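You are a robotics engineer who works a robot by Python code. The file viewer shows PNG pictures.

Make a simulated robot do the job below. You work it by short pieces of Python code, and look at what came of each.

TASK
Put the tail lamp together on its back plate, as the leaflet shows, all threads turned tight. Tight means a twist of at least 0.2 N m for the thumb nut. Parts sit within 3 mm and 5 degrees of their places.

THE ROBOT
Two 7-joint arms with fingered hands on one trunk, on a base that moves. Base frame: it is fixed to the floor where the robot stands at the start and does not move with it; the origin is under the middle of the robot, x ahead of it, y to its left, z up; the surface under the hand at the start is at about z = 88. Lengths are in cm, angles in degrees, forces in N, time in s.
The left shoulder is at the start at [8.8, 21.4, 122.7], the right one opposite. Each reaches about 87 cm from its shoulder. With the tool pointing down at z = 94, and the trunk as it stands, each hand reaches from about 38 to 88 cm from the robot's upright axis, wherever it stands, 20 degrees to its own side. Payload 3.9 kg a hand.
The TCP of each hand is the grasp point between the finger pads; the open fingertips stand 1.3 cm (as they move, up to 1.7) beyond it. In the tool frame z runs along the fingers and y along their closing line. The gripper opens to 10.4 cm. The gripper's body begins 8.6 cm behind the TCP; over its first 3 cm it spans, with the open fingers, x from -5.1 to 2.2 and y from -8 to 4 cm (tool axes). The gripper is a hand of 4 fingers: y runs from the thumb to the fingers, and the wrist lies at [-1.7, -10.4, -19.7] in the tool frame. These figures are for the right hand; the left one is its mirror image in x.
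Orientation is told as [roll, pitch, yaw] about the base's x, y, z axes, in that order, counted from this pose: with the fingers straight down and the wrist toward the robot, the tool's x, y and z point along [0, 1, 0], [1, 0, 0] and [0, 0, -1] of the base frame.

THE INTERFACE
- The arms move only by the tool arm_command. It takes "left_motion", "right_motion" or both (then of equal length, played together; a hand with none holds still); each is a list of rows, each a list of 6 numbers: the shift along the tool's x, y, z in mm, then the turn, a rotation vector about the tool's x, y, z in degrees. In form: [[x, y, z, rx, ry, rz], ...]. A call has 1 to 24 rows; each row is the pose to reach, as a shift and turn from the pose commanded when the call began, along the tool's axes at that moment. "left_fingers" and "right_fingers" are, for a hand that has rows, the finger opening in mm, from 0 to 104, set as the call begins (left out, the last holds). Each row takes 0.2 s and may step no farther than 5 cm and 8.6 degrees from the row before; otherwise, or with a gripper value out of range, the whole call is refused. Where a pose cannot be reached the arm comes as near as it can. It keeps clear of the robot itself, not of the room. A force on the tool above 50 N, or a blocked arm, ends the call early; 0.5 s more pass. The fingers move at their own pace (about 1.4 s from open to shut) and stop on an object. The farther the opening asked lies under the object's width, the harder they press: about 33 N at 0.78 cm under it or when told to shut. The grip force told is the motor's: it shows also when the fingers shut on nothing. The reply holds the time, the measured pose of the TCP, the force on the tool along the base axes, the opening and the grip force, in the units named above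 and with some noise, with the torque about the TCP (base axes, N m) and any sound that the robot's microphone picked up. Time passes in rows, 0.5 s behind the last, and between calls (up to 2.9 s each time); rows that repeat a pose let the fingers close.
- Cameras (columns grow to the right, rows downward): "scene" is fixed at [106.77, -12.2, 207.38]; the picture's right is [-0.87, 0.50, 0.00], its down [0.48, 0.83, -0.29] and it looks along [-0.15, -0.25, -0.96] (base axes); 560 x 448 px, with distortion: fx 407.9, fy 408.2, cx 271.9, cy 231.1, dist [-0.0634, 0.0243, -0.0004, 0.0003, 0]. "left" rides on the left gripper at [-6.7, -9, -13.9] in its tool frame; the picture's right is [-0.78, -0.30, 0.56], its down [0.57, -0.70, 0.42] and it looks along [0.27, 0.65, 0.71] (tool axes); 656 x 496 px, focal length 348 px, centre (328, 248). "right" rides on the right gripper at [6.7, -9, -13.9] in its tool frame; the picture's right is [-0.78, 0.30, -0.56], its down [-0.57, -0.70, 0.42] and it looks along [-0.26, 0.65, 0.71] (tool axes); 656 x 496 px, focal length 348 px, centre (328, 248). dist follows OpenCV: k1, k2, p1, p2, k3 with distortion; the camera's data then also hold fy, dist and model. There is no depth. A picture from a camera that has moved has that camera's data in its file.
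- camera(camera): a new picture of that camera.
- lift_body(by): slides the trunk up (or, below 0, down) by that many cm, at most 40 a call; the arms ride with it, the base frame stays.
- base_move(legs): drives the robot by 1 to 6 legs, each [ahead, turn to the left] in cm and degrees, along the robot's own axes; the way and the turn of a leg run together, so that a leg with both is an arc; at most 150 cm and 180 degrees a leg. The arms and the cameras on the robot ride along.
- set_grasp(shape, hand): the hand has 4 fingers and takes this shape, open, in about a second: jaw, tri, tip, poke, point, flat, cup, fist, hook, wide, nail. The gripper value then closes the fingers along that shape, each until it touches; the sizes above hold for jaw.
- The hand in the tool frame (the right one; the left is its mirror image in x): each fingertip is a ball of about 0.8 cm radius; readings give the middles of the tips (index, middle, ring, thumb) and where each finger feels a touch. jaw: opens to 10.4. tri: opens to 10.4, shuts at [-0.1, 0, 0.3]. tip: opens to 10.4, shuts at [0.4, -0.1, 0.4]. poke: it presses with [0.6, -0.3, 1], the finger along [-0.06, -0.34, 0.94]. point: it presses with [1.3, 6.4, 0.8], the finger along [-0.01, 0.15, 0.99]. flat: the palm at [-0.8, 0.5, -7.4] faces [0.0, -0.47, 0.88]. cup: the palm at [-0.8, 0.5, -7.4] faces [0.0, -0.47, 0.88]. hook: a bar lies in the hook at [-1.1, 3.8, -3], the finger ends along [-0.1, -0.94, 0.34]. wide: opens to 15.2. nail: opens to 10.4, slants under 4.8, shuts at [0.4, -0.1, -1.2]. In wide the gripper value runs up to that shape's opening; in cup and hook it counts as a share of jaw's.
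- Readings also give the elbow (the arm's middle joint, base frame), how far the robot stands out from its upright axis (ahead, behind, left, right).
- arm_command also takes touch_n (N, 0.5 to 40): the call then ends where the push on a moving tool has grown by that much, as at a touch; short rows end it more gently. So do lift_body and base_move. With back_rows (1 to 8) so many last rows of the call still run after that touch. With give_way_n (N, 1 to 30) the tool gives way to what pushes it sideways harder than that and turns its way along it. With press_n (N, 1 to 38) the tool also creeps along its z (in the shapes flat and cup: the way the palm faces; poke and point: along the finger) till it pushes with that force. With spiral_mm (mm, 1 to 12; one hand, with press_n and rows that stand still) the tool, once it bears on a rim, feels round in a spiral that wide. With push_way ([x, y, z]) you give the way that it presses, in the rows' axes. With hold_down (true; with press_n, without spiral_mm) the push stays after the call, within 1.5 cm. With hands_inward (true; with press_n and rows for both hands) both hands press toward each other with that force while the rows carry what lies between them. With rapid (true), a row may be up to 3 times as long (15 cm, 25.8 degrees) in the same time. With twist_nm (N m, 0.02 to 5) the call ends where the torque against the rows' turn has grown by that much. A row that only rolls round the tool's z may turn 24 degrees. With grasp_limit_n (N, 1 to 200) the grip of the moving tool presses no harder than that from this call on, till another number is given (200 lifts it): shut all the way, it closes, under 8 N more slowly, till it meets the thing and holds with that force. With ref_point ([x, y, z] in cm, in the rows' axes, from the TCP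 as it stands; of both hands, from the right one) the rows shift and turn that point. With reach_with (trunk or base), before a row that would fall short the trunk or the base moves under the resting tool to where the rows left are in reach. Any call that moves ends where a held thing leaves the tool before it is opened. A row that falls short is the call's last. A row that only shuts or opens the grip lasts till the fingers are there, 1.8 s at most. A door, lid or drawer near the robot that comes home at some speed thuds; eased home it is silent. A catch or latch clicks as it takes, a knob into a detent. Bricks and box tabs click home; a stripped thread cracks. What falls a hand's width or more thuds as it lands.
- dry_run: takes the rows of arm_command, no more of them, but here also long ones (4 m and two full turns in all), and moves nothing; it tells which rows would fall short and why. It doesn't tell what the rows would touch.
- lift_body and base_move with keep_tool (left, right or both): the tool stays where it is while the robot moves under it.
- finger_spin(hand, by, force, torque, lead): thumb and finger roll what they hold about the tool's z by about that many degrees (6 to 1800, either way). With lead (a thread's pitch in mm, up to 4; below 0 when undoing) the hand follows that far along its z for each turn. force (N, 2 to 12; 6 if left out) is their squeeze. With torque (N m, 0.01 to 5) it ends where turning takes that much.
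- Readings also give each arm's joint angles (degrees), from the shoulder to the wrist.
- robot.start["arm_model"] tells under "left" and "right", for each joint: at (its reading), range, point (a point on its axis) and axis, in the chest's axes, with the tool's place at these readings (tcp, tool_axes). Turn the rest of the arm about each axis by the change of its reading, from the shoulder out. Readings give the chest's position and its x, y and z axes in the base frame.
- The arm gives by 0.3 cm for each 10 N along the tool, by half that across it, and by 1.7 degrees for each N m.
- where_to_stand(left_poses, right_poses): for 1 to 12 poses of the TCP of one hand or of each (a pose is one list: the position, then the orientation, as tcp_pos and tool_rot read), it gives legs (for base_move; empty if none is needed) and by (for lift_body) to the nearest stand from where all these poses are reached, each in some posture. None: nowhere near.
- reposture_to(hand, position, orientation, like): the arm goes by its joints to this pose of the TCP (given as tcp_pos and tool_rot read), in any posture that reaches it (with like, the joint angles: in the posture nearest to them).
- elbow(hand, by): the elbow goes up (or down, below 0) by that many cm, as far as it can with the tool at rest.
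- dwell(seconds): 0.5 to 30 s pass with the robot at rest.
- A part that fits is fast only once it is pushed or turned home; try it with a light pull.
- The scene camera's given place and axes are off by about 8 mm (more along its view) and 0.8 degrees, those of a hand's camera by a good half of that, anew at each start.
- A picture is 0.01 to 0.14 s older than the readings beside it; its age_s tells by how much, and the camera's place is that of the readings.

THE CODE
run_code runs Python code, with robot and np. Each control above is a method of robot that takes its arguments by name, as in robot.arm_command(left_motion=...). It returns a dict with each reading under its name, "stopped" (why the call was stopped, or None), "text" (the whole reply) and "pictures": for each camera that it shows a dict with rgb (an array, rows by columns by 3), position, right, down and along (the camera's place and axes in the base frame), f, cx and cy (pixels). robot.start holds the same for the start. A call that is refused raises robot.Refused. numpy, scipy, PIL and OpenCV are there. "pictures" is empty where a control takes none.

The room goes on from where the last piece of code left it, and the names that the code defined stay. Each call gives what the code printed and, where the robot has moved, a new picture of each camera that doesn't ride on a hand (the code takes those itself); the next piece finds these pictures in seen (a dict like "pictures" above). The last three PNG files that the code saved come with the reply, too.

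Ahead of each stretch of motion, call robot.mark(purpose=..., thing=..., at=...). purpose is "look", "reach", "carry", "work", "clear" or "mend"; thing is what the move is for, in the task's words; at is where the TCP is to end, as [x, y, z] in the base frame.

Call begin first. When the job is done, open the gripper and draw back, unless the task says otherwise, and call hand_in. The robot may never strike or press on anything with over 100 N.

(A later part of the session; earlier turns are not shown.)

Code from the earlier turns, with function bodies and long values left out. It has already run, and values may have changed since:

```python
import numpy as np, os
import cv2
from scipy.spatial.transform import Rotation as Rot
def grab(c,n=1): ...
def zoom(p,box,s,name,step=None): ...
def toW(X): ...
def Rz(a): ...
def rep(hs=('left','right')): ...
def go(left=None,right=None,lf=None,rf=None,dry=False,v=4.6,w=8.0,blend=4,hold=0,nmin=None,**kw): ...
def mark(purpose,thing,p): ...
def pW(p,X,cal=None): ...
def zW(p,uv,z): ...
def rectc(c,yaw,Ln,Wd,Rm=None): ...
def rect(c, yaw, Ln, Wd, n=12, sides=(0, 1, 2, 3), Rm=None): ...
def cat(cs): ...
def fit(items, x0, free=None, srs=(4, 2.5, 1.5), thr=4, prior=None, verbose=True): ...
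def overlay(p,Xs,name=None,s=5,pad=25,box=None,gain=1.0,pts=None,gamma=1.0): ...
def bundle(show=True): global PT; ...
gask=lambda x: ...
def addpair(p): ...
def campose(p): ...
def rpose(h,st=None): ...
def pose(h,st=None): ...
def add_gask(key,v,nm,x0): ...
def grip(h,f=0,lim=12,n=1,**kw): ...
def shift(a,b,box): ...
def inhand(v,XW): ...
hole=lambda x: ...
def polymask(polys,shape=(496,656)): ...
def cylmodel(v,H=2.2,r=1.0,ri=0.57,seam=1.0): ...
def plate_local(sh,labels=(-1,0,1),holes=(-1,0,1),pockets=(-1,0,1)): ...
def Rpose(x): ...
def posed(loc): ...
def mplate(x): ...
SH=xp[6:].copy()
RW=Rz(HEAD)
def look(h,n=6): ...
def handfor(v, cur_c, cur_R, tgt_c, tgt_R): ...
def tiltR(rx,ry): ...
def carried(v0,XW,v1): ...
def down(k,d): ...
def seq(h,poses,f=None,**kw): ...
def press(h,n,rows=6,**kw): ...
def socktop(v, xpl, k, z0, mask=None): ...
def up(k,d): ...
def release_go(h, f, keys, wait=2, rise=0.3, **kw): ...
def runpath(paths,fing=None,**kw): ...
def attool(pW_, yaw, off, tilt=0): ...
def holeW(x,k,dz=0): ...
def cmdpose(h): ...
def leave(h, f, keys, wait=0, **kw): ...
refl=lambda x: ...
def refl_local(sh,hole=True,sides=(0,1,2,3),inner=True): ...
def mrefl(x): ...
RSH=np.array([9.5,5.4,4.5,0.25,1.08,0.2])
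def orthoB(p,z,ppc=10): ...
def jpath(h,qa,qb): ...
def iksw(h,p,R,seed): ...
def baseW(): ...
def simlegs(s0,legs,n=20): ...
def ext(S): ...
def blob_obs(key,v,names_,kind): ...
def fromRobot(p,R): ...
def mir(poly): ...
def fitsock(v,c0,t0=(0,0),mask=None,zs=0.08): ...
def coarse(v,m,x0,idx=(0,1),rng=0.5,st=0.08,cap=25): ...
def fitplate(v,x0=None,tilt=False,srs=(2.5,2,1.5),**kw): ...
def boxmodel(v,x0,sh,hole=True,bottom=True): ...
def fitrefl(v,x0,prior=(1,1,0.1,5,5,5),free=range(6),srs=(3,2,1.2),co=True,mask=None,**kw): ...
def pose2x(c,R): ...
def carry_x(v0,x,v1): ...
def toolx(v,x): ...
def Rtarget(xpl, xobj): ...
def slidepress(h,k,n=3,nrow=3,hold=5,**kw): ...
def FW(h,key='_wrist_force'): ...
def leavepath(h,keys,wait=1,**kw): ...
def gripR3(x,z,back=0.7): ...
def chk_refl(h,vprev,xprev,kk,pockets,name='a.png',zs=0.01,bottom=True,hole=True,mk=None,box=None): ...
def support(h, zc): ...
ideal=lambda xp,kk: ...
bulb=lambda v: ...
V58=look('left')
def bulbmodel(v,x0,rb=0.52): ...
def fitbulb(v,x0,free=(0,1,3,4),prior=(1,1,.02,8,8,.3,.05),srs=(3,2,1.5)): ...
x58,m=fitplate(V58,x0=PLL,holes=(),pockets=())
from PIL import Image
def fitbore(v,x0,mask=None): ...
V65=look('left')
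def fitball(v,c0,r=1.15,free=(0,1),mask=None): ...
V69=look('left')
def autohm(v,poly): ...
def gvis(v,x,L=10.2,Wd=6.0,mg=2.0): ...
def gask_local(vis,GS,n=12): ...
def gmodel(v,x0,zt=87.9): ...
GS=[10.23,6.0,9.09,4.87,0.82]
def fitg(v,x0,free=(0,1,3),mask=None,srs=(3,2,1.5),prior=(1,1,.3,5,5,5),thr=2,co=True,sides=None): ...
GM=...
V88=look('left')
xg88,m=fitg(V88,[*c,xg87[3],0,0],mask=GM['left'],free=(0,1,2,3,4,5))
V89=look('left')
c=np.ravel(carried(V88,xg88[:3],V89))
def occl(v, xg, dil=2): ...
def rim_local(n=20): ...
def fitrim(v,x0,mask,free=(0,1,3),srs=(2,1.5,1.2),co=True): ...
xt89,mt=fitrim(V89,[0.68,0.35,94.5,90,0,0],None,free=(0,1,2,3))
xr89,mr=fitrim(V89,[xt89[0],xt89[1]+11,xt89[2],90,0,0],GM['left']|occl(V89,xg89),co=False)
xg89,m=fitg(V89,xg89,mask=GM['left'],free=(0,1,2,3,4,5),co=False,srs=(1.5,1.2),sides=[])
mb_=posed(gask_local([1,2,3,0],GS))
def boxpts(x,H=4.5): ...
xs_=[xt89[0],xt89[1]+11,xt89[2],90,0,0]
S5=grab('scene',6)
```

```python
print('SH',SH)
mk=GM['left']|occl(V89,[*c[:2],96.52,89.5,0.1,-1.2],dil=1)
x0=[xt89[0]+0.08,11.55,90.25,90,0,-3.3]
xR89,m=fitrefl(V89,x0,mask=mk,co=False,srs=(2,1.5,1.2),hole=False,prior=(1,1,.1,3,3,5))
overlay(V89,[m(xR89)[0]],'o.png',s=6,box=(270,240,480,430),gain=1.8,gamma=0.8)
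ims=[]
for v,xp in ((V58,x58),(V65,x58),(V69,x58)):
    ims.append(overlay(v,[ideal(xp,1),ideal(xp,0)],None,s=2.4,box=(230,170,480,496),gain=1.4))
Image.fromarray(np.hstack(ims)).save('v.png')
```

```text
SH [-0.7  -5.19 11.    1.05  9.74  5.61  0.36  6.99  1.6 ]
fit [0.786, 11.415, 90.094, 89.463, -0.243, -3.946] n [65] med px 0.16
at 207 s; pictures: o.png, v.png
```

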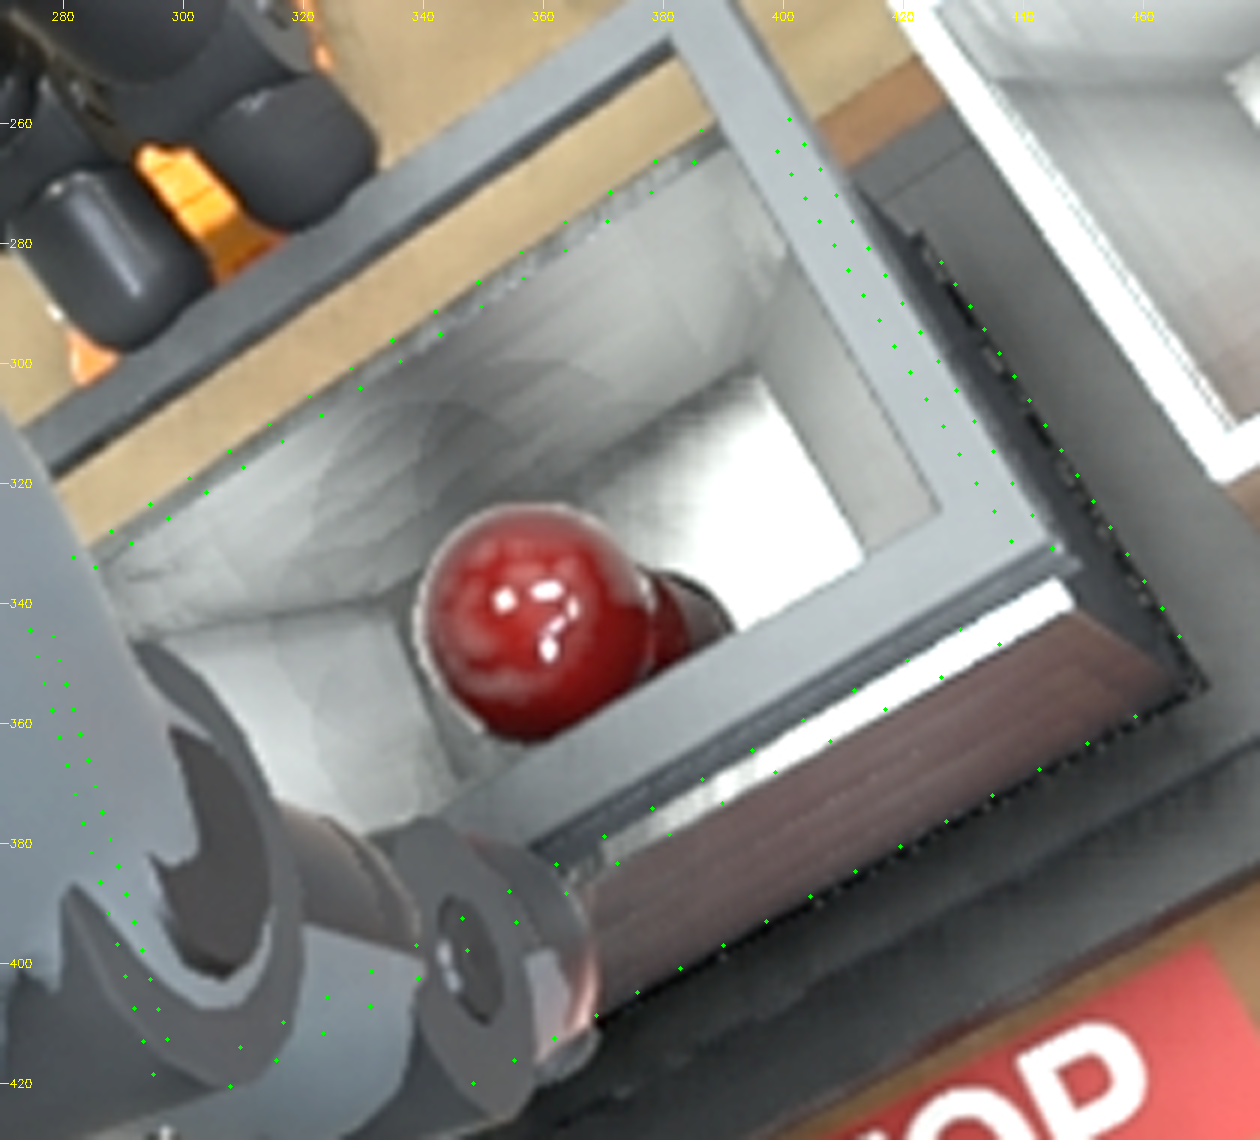

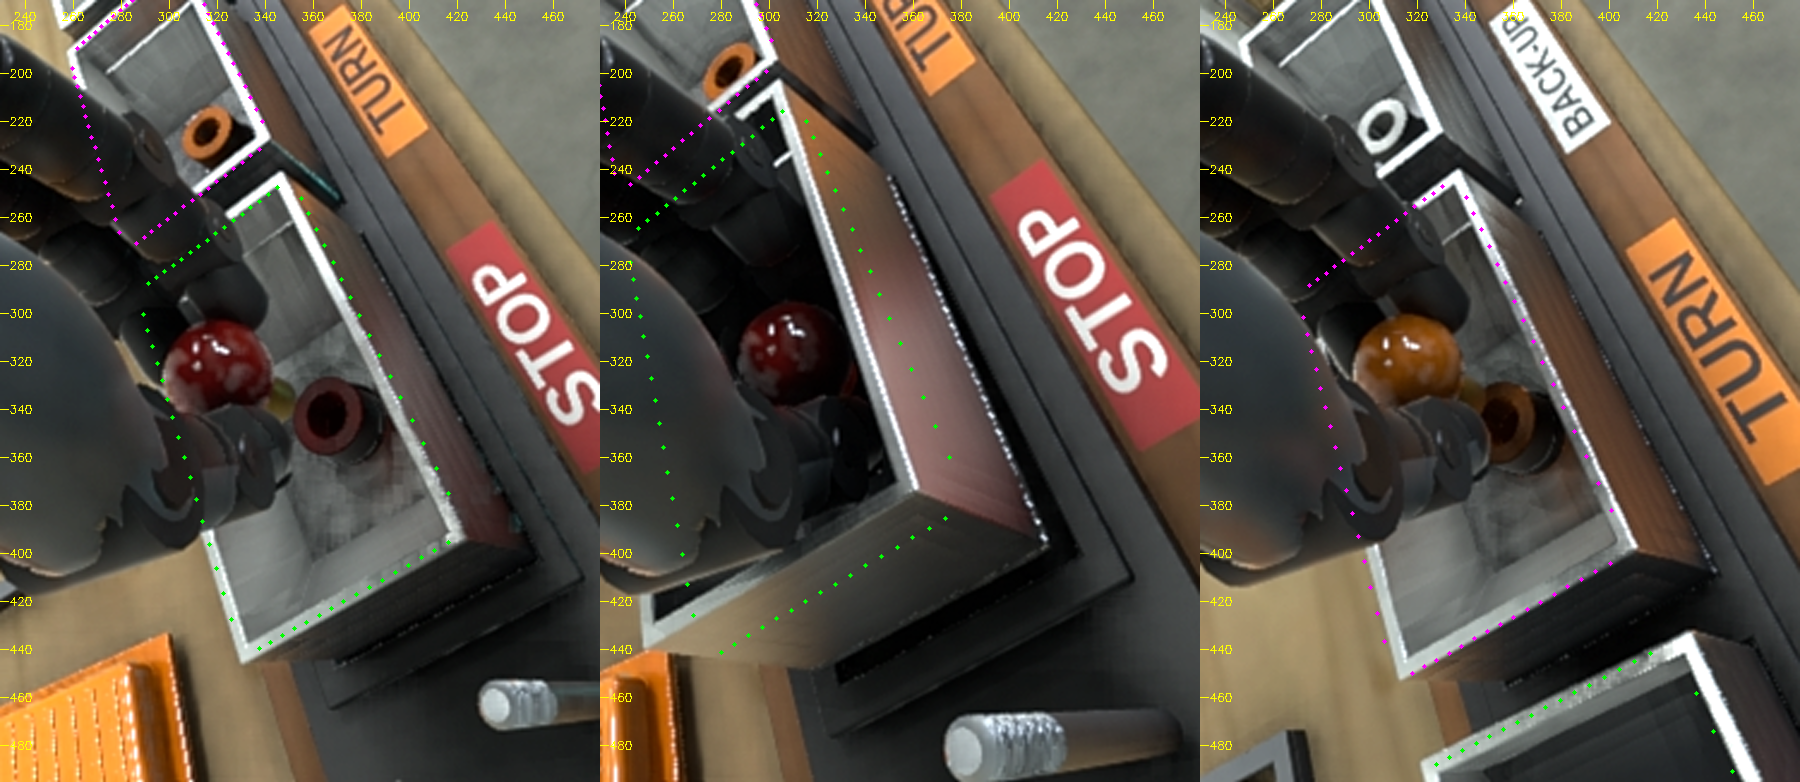

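```python
def fitg_held(v,v0,x0,sides=[],zs=0.15):
    c=np.ravel(carried(v0,x0[:3],v)); D=RW.T@v['tcp'][1]@v0['tcp'][1].T@RW; Rm=D@Rpose(x0)
    yaw=np.degrees(np.arctan2(Rm[1,0],Rm[0,0])); rv=np.degrees(Rot.from_matrix(Rm@Rz(-yaw)).as_rotvec())
    return fitg(v,[*c,yaw,rv[0],rv[1]],mask=GM[v['hand']],free=range(6),co=False,srs=(2,1.5,1.2),sides=sides,prior=(.012,.012,zs,1,1.5,1.5))
xg89,m=fitg_held(V89,V88,xg88); print(inhand(V89,xg89[:3]))
k=handfor(V89,xg89[:3],Rpose(xg89),np.array([xt89[0],xt89[1],96.0]),Rz(xt89[3]))
print(toW(k[0]))
mark('carry','gasket',down(k,1.1))
go(left=[up(k,0.7),k],v=3.0,blend=1,hold=1)
rep('left')
V91=look('left')
xg91,m=fitg_held(V91,V89,xg89); print(inhand(V91,xg91[:3]))
xb91,mb_=fitrim(V91,[xt89[0],xt89[1]-11,xt89[2],90,0,0],None,free=(0,1,2,3))
xr91,mr=fitrim(V91,[xb91[0],xb91[1]+11,xb91[2],90,0,0],GM['left']|occl(V91,xg91,1),co=False)
overlay(V91,[m(xg91)[0],mr(xr91)[0]],'o.png',s=6,pad=15,gain=1.5)
Image.fromarray(V91['rgb']).resize((1312,992)).save('v.png')
```

```text
fit [0.533, 11.5, 96.534, 89.586, 0.175, -0.679] n [56] med px 0.23
[[ 0.03 -0.05  0.68]]
[ 0.62  0.57 96.68]
t 208.2 stopped None
left W [ 0.8   0.3  96.75] rpy [-0.64  0.92  0.44] F [-0.3, -0.1, 0.2] T [-0.01, -0.02, 0.01] gap 5.58 grip 4.8
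   q [60.8, 14.7, -80.7, 104.5, 24.5, -95.2, 99.6] elbow [-10.88  36.74 115.05] tips [[-0.97, 3.53, 0.4], [1.12, 3.47, 0.43], [3.09, -0.59, -6.21], [-0.02, -3.78, 0.32]]
left_touch: [[-0.94, 2.89, 0.51], [1.14, 2.84, 0.38], -, [0.01, -3.12, 0.69]]
left joints allow a turn about the tool's z of: [200.0, -50.0]
fit [0.741, 0.307, 96.06, 90.636, -0.124, -0.05] n [55] med px 0.22
[[ 0.02 -0.05  0.69]]
fit [0.552, -10.468, 94.527, 89.911, 0.0, 0.0] n [144] med px 0.36
fit [0.552, 0.535, 94.527, 90.042, 0.0, 0.0] n [46] med px 0.22
at 208 s; pictures: scene, o.png, v.png
```

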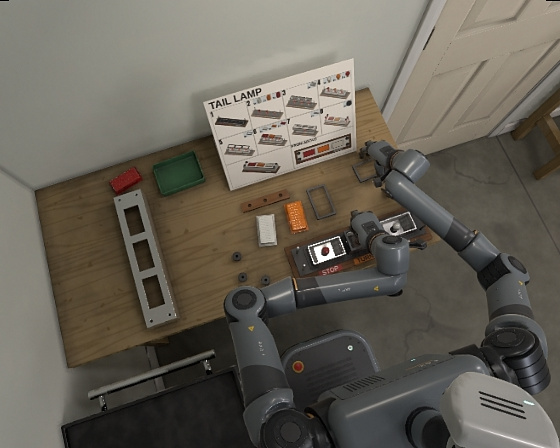

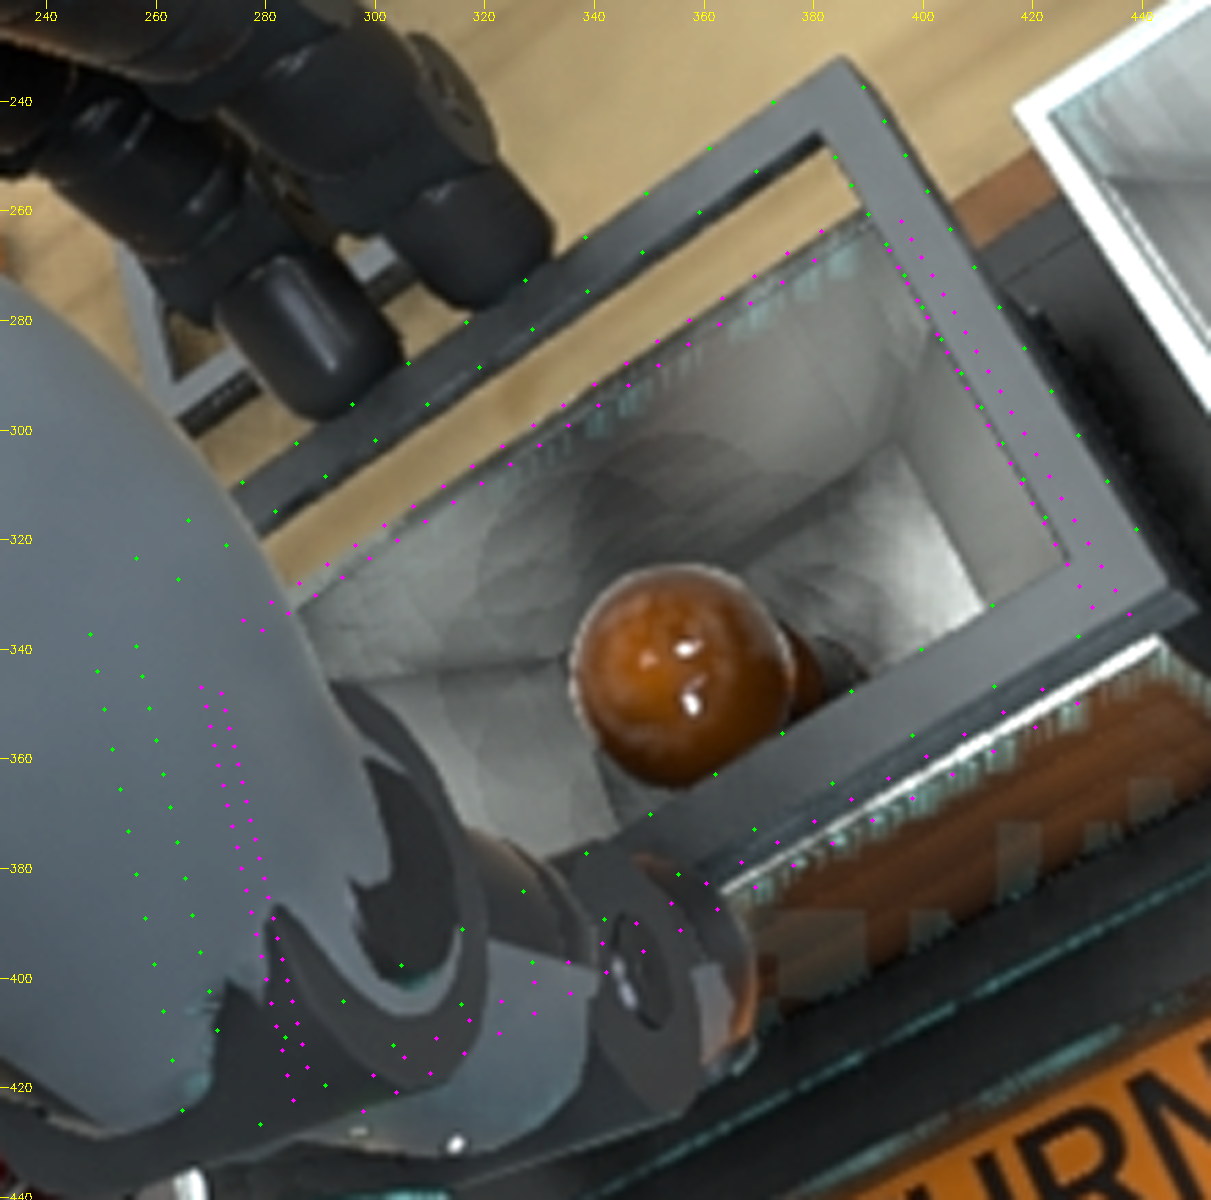

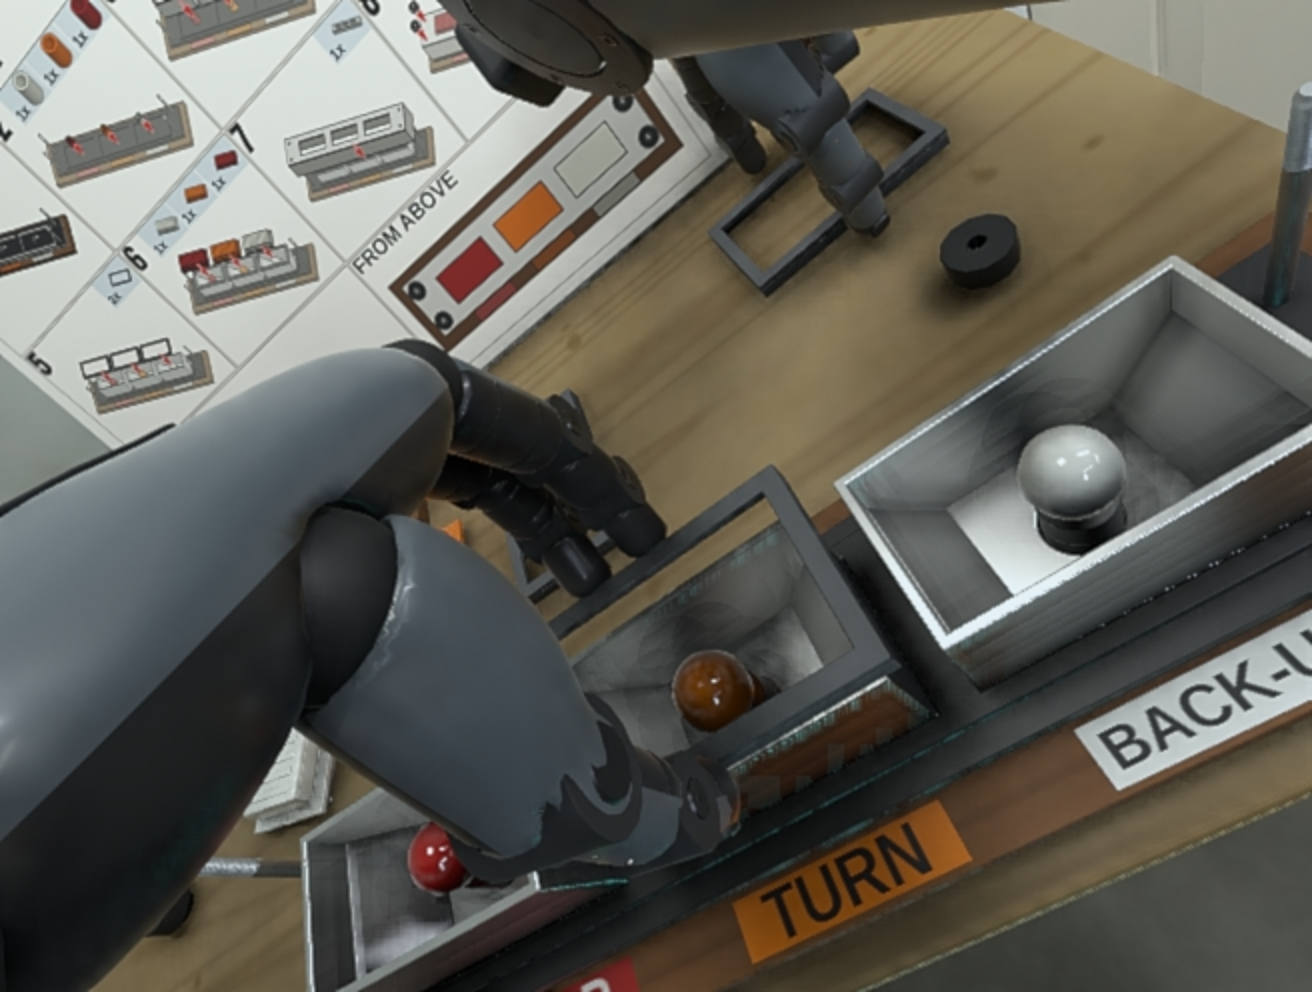

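```python
print(zW(V91,(443.4,338.2),xr91[2]), xr91[1]-4.75, xr91[0]-2.7)
k=handfor(V91,xg91[:3],Rpose(xg91),np.array([xr91[0],xr91[1]-0.02,xr91[2]+0.82+0.2]),Rz(xr91[3]))
go(left=[k],v=1.0,nmin=2)
rep('left')
V92=look('left')
xg92,m=fitg_held(V92,V91,xg91); print(inhand(V92,xg92[:3]))
xb92,mb_=fitrim(V92,xb91,None,free=(0,1,2,3))
xr92,mr=fitrim(V92,[xb92[0],xb92[1]+11,xb92[2],90,0,0],GM['left']|occl(V92,xg92,1),co=False)
overlay(V92,[m(xg92)[0],mr(xr92)[0]],'o.png',s=6,pad=15,gain=1.5)
```

```text
[-2.03 -4.34 94.53] -4.214788250723219 -2.148143002532471
t 208.9 stopped None
left W [ 0.56  0.55 96.29] rpy [-0.87  0.83 -0.14] F [-0.9, 0.3, -0.3] T [0.02, -0.02, -0.01] gap 5.58 grip 4.6
   q [60.2, 15.2, -81.5, 105.0, 23.7, -94.4, 99.7] elbow [-10.76  37.12 114.57] tips [[-0.97, 3.53, 0.4], [1.12, 3.47, 0.43], [3.09, -0.59, -6.21], [-0.02, -3.78, 0.32]]
left_touch: [[-0.96, 2.91, 0.54], [1.09, 2.94, 0.41], -, [-0.02, -3.13, 0.56]]
left joints allow a turn about the tool's z of: [210.0, -40.0]
fit [0.503, 0.546, 95.599, 89.902, -0.574, -0.144] n [56] med px 0.25
[[ 0.01 -0.05  0.7 ]]
fit [0.594, -10.413, 94.683, 90.032, 0.0, 0.0] n [147] med px 0.27
fit [0.56, 0.587, 94.683, 89.952, 0.0, 0.0] n [35] med px 0.19
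at 209 s; pictures: scene, o.png
```

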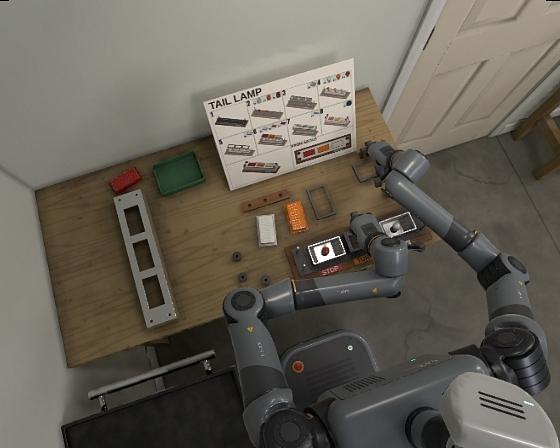

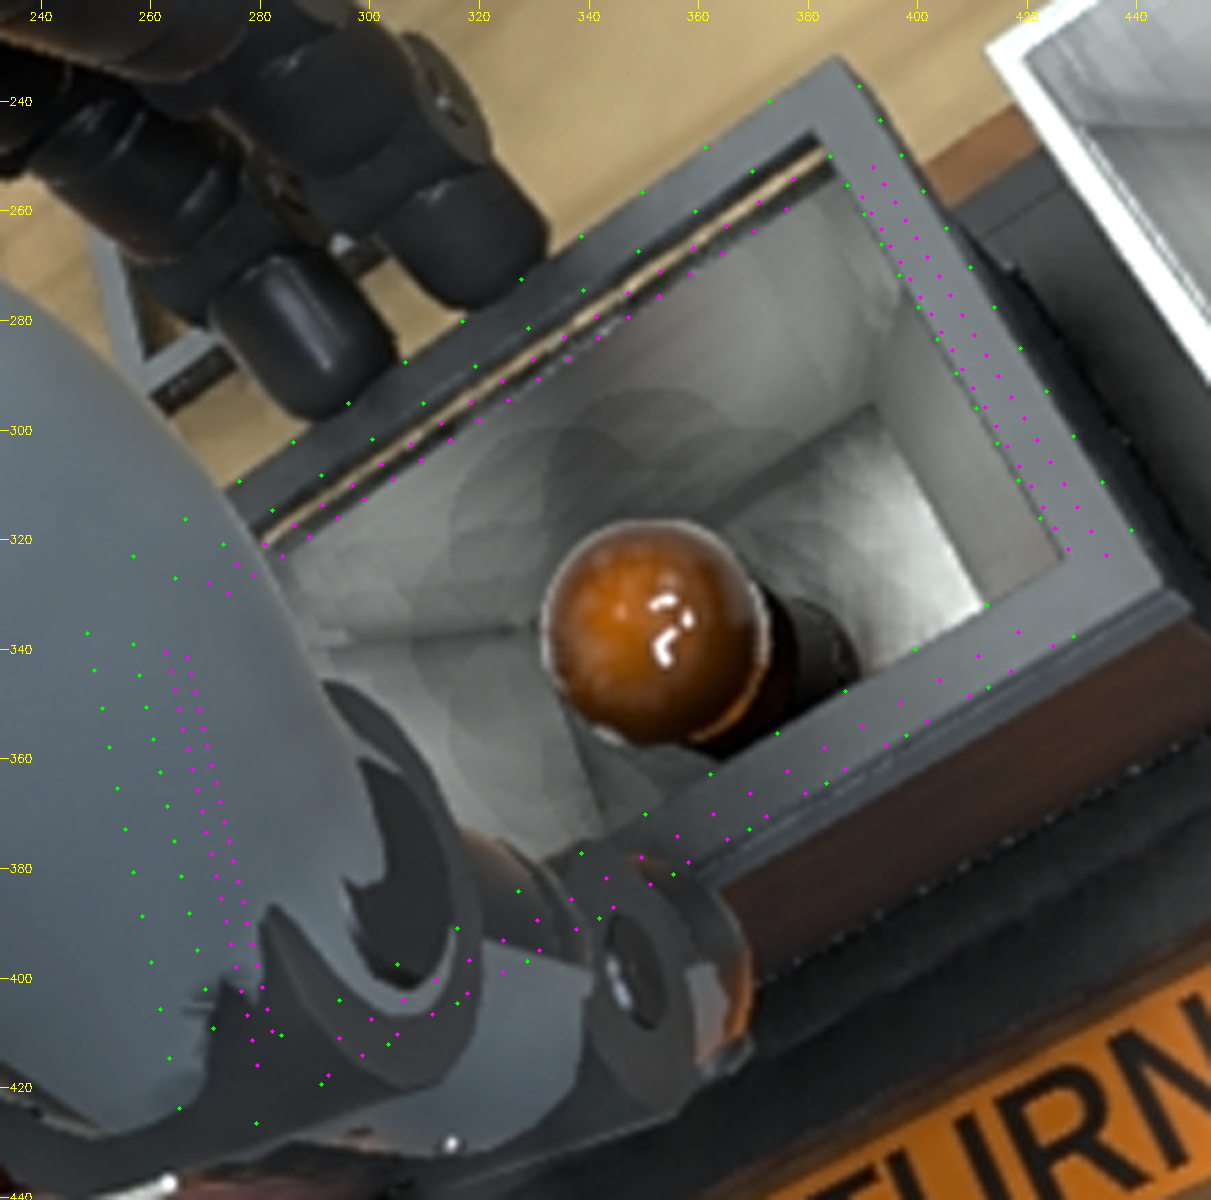

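```python
p0=pose('left')
mark('carry','gasket',down(p0,0.7))
slidepress('left',(p0[0]+RW@np.array([0.06,-0.01,0]),p0[1]),n=3,nrow=1,hold=4)
rep('left'); print(FW('left'))
V93=look('left')
xg93,m=fitg_held(V93,V92,xg92,zs=0.3); print(inhand(V93,xg93[:3]))
xb93,mb_=fitrim(V93,xb92,None,free=(0,1,2,3))
xr93=[xb93[0],xb93[1]+11,xb93[2],90,0,0]
overlay(V93,[m(xg93)[0],mr(xr93)[0]],'o.png',s=6,pad=15,gain=1.5)
```

```text
t 210.1 stopped None
left W [ 0.59  0.55 95.99] rpy [-0.92  0.83 -0.14] F [-0.1, -0.1, 2.9] T [0.02, 0.05, 0.01] gap 5.63 grip 4.2
   q [59.9, 15.2, -81.7, 104.6, 23.4, -94.0, 99.7] elbow [-11.15  37.6  114.52] tips [[-0.97, 3.53, 0.4], [1.12, 3.47, 0.43], [3.09, -0.59, -6.21], [-0.02, -3.78, 0.32]]
left_mean force: [0.11, 0.16, 1.25]
left_touch: [[-1.0, 2.93, 0.4], [1.08, 2.94, 0.45], -, [0.0, -3.11, 0.46]]
right_mean force: [0.1, -0.1, -0.16]
left joints allow a turn about the tool's z of: [200.0, -40.0]
(array([-0.18,  0.08,  1.25]), array([-0.05,  0.01,  0.01]))
fit [0.531, 0.539, 95.464, 89.499, -0.937, 0.614] n [56] med px 0.26
[[-0.   -0.05  0.52]]
fit [0.545, -10.444, 94.691, 89.911, 0.0, 0.0] n [143] med px 0.35
at 210 s; pictures: scene, o.png
```

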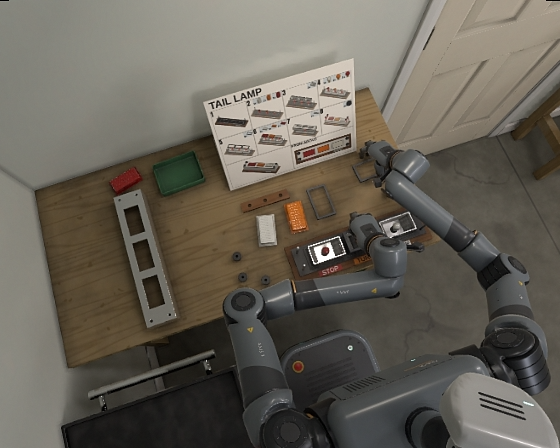

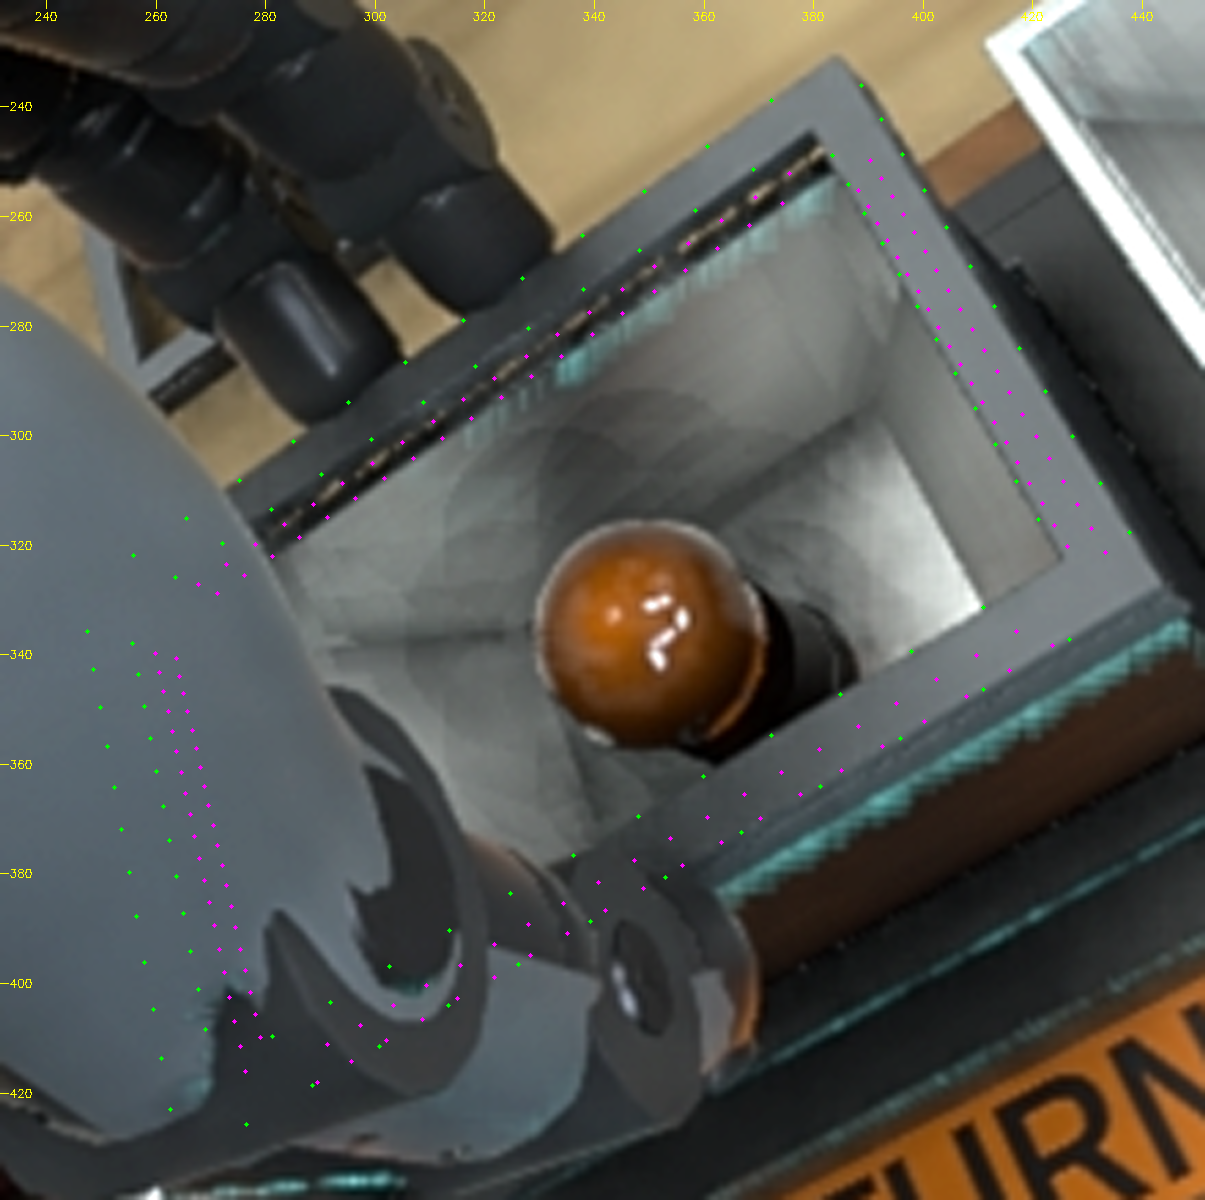

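```python
p0=pose('left')
k=(p0[0]+RW@np.array([0.05,-0.16,0]),Rz(0.5)@p0[1])
slidepress('left',k,n=2,nrow=2,hold=3)
rep('left'); print(FW('left'))
V94=look('left')
xg94,m=fitg_held(V94,V93,xg93,zs=0.3); print(inhand(V94,xg94[:3]))
xb94,mb_=fitrim(V94,xb93,None,free=(0,1,2,3))
xr94=[xb94[0],xb94[1]+11,xb94[2],90,0,0]
overlay(V94,[m(xg94)[0],mr(xr94)[0]],'o.png',s=6,pad=15,gain=1.5)
```

```text
t 211.5 stopped None
left W [ 0.68  0.4  95.84] rpy [-0.67  1.14  0.32] F [0.3, 0.1, 1.7] T [-0.04, 0.06, 0.0] gap 5.63 grip 3.8
   q [60.0, 14.7, -81.5, 104.0, 23.8, -94.4, 99.7] elbow [-10.88  37.09 114.32] tips [[-0.97, 3.53, 0.4], [1.12, 3.47, 0.43], [3.09, -0.59, -6.21], [-0.02, -3.78, 0.32]]
left_mean force: [0.67, 0.4, 1.72]
left_touch: [[-0.95, 2.75, 0.43], [1.16, 2.79, 0.34], -, [-0.04, -3.23, 0.69]]
right_mean force: [0.04, -0.01, 0.14]
left joints allow a turn about the tool's z of: [200.0, -40.0]
(array([-0.52,  0.58,  1.72]), array([-0.05, -0.05,  0.  ]))
fit [0.615, 0.391, 95.235, 89.795, -1.068, 0.199] n [46] med px 0.33
[[ 0.   -0.05  0.6 ]]
fit [0.603, -10.506, 94.577, 89.943, 0.0, 0.0] n [143] med px 0.29
at 211 s; pictures: scene, o.png
```

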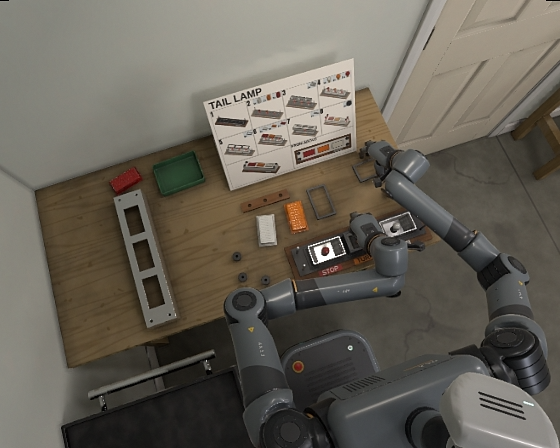

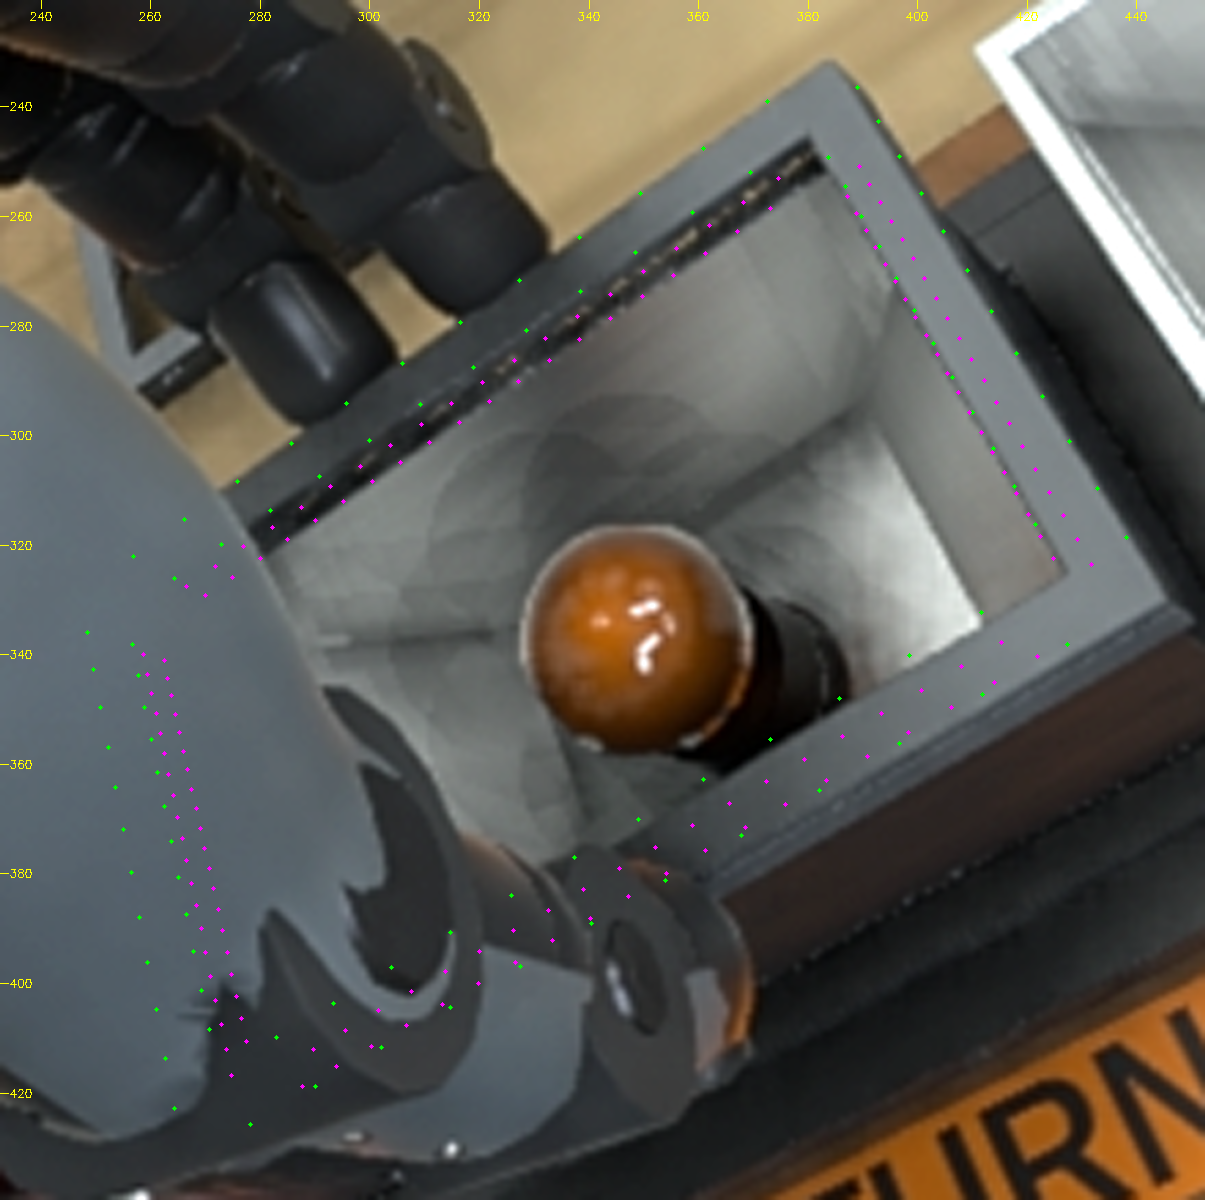

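```python
p0=pose('left')
k=(p0[0]+RW@np.array([0.2,0.02,0]),p0[1])
slidepress('left',k,n=2,nrow=2,hold=3)
rep('left'); print(FW('left'))
V95=look('left')
xg95,m=fitg_held(V95,V94,xg94,zs=0.3); print(inhand(V95,xg95[:3]))
xb95,mb_=fitrim(V95,xb94,None,free=(0,1,2,3))
xr95=[xb95[0],xb95[1]+11,xb95[2],90,0,0]
overlay(V95,[m(xg95)[0],mr(xr95)[0]],'o.png',s=6,pad=15,gain=1.5)
```

```text
t 212.6 stopped None
left W [ 0.78  0.55 95.81] rpy [-0.67  1.04  0.31] F [1.3, 0.5, 1.4] T [-0.03, 0.0, 0.02] gap 5.57 grip 4.5
   q [60.0, 14.7, -81.4, 103.7, 23.9, -94.2, 99.6] elbow [-10.9   36.97 114.57] tips [[-1.03, 3.38, 0.46], [1.12, 3.47, 0.43], [3.09, -0.59, -6.21], [-0.02, -3.78, 0.32]]
left_mean force: [0.68, 0.41, 1.93]
left_touch: [[-1.04, 2.74, 0.37], [1.02, 2.74, 0.48], -, [-0.05, -3.22, 0.74]]
right_mean force: [0.2, -0.23, -0.22]
left joints allow a turn about the tool's z of: [200.0, -40.0]
(array([-0.53,  0.59,  1.93]), array([ 0.01, -0.03,  0.02]))
fit [0.709, 0.563, 95.085, 89.4, -1.682, -1.988] n [57] med px 0.27
[[ 0.02 -0.05  0.72]]
fit [0.537, -10.324, 94.537, 89.885, 0.0, 0.0] n [142] med px 0.28
at 213 s; pictures: scene, o.png
```

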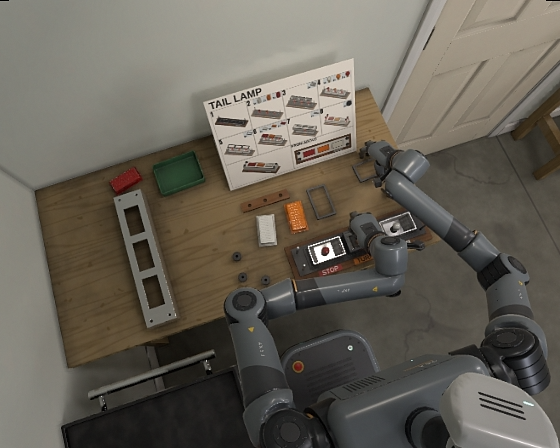

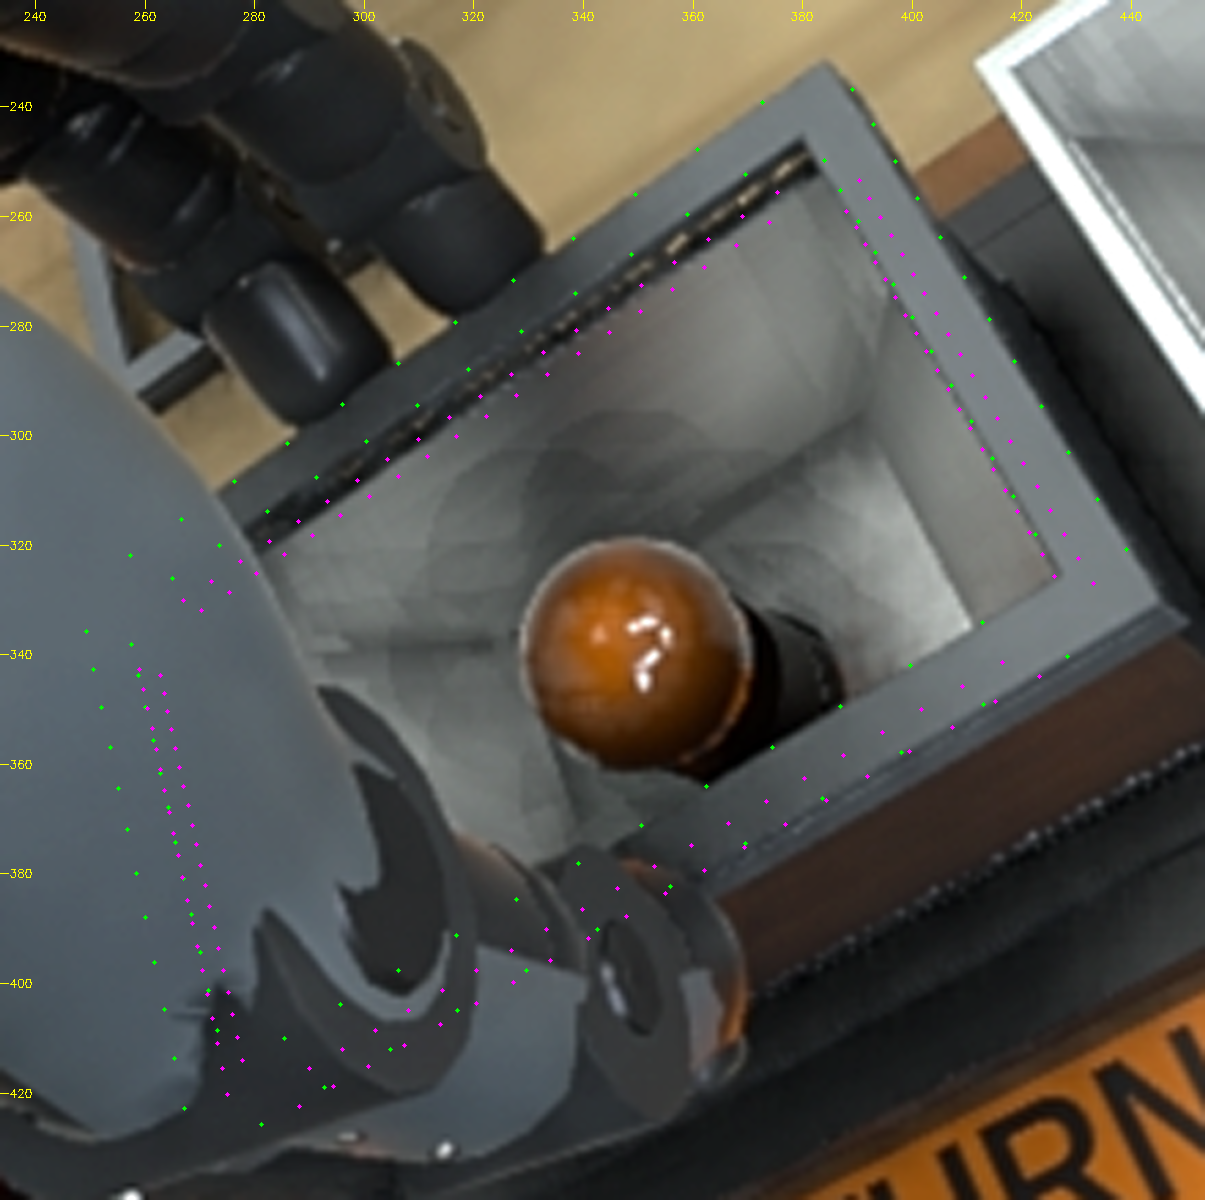

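```python
p0=pose('left')
D=RW@tiltR(0.5,-0.6)@RW.T
seq('left',[(p0[0]+[0,0,0.28],D@p0[1])])
rep('left'); print(FW('left'))
V96=look('left')
xg96,m=fitg_held(V96,V95,xg95,zs=0.3); print(inhand(V96,xg96[:3]))
xb96,mb_=fitrim(V96,xb95,None,free=(0,1,2,3))
xr96=[xb96[0],xb96[1]+11,xb96[2],90,0,0]
overlay(V96,[m(xg96)[0],mr(xr96)[0]],'o.png',s=6,pad=15,gain=1.5)
Image.fromarray(np.vstack([overlay(v,[np.array([[0,0,0.]])],None,s=8,box=(330,225,400,290),gain=1.8) for v in (V94,V96)])).save('v.png')
```

```text
t 213.1 stopped None
left W [ 0.72  0.44 95.99] rpy [-0.32  0.59  0.28] F [-1.1, -0.2, 0.1] T [0.0, 0.03, 0.01] gap 5.44 grip 5.0
   q [60.3, 14.5, -81.6, 103.9, 23.5, -94.7, 99.7] elbow [-10.91  36.91 114.71] tips [[-0.94, 3.48, 0.35], [1.12, 3.47, 0.43], [3.09, -0.59, -6.21], [0.12, -3.71, 0.39]]
left_touch: [[-1.04, 2.82, 0.4], [1.14, 2.87, 0.37], -, [0.14, -3.21, 0.64]]
left joints allow a turn about the tool's z of: [200.0, -40.0]
(array([ 0.4 , -1.04,  0.1 ]), array([-0.03, -0.01,  0.01]))
fit [0.657, 0.481, 95.294, 88.574, -1.78, -0.684] n [57] med px 0.29
[[ 0.04 -0.06  0.7 ]]
fit [0.44, -10.416, 94.571, 89.897, 0.0, 0.0] n [141] med px 0.26
at 213 s; pictures: scene, o.png, v.png
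```

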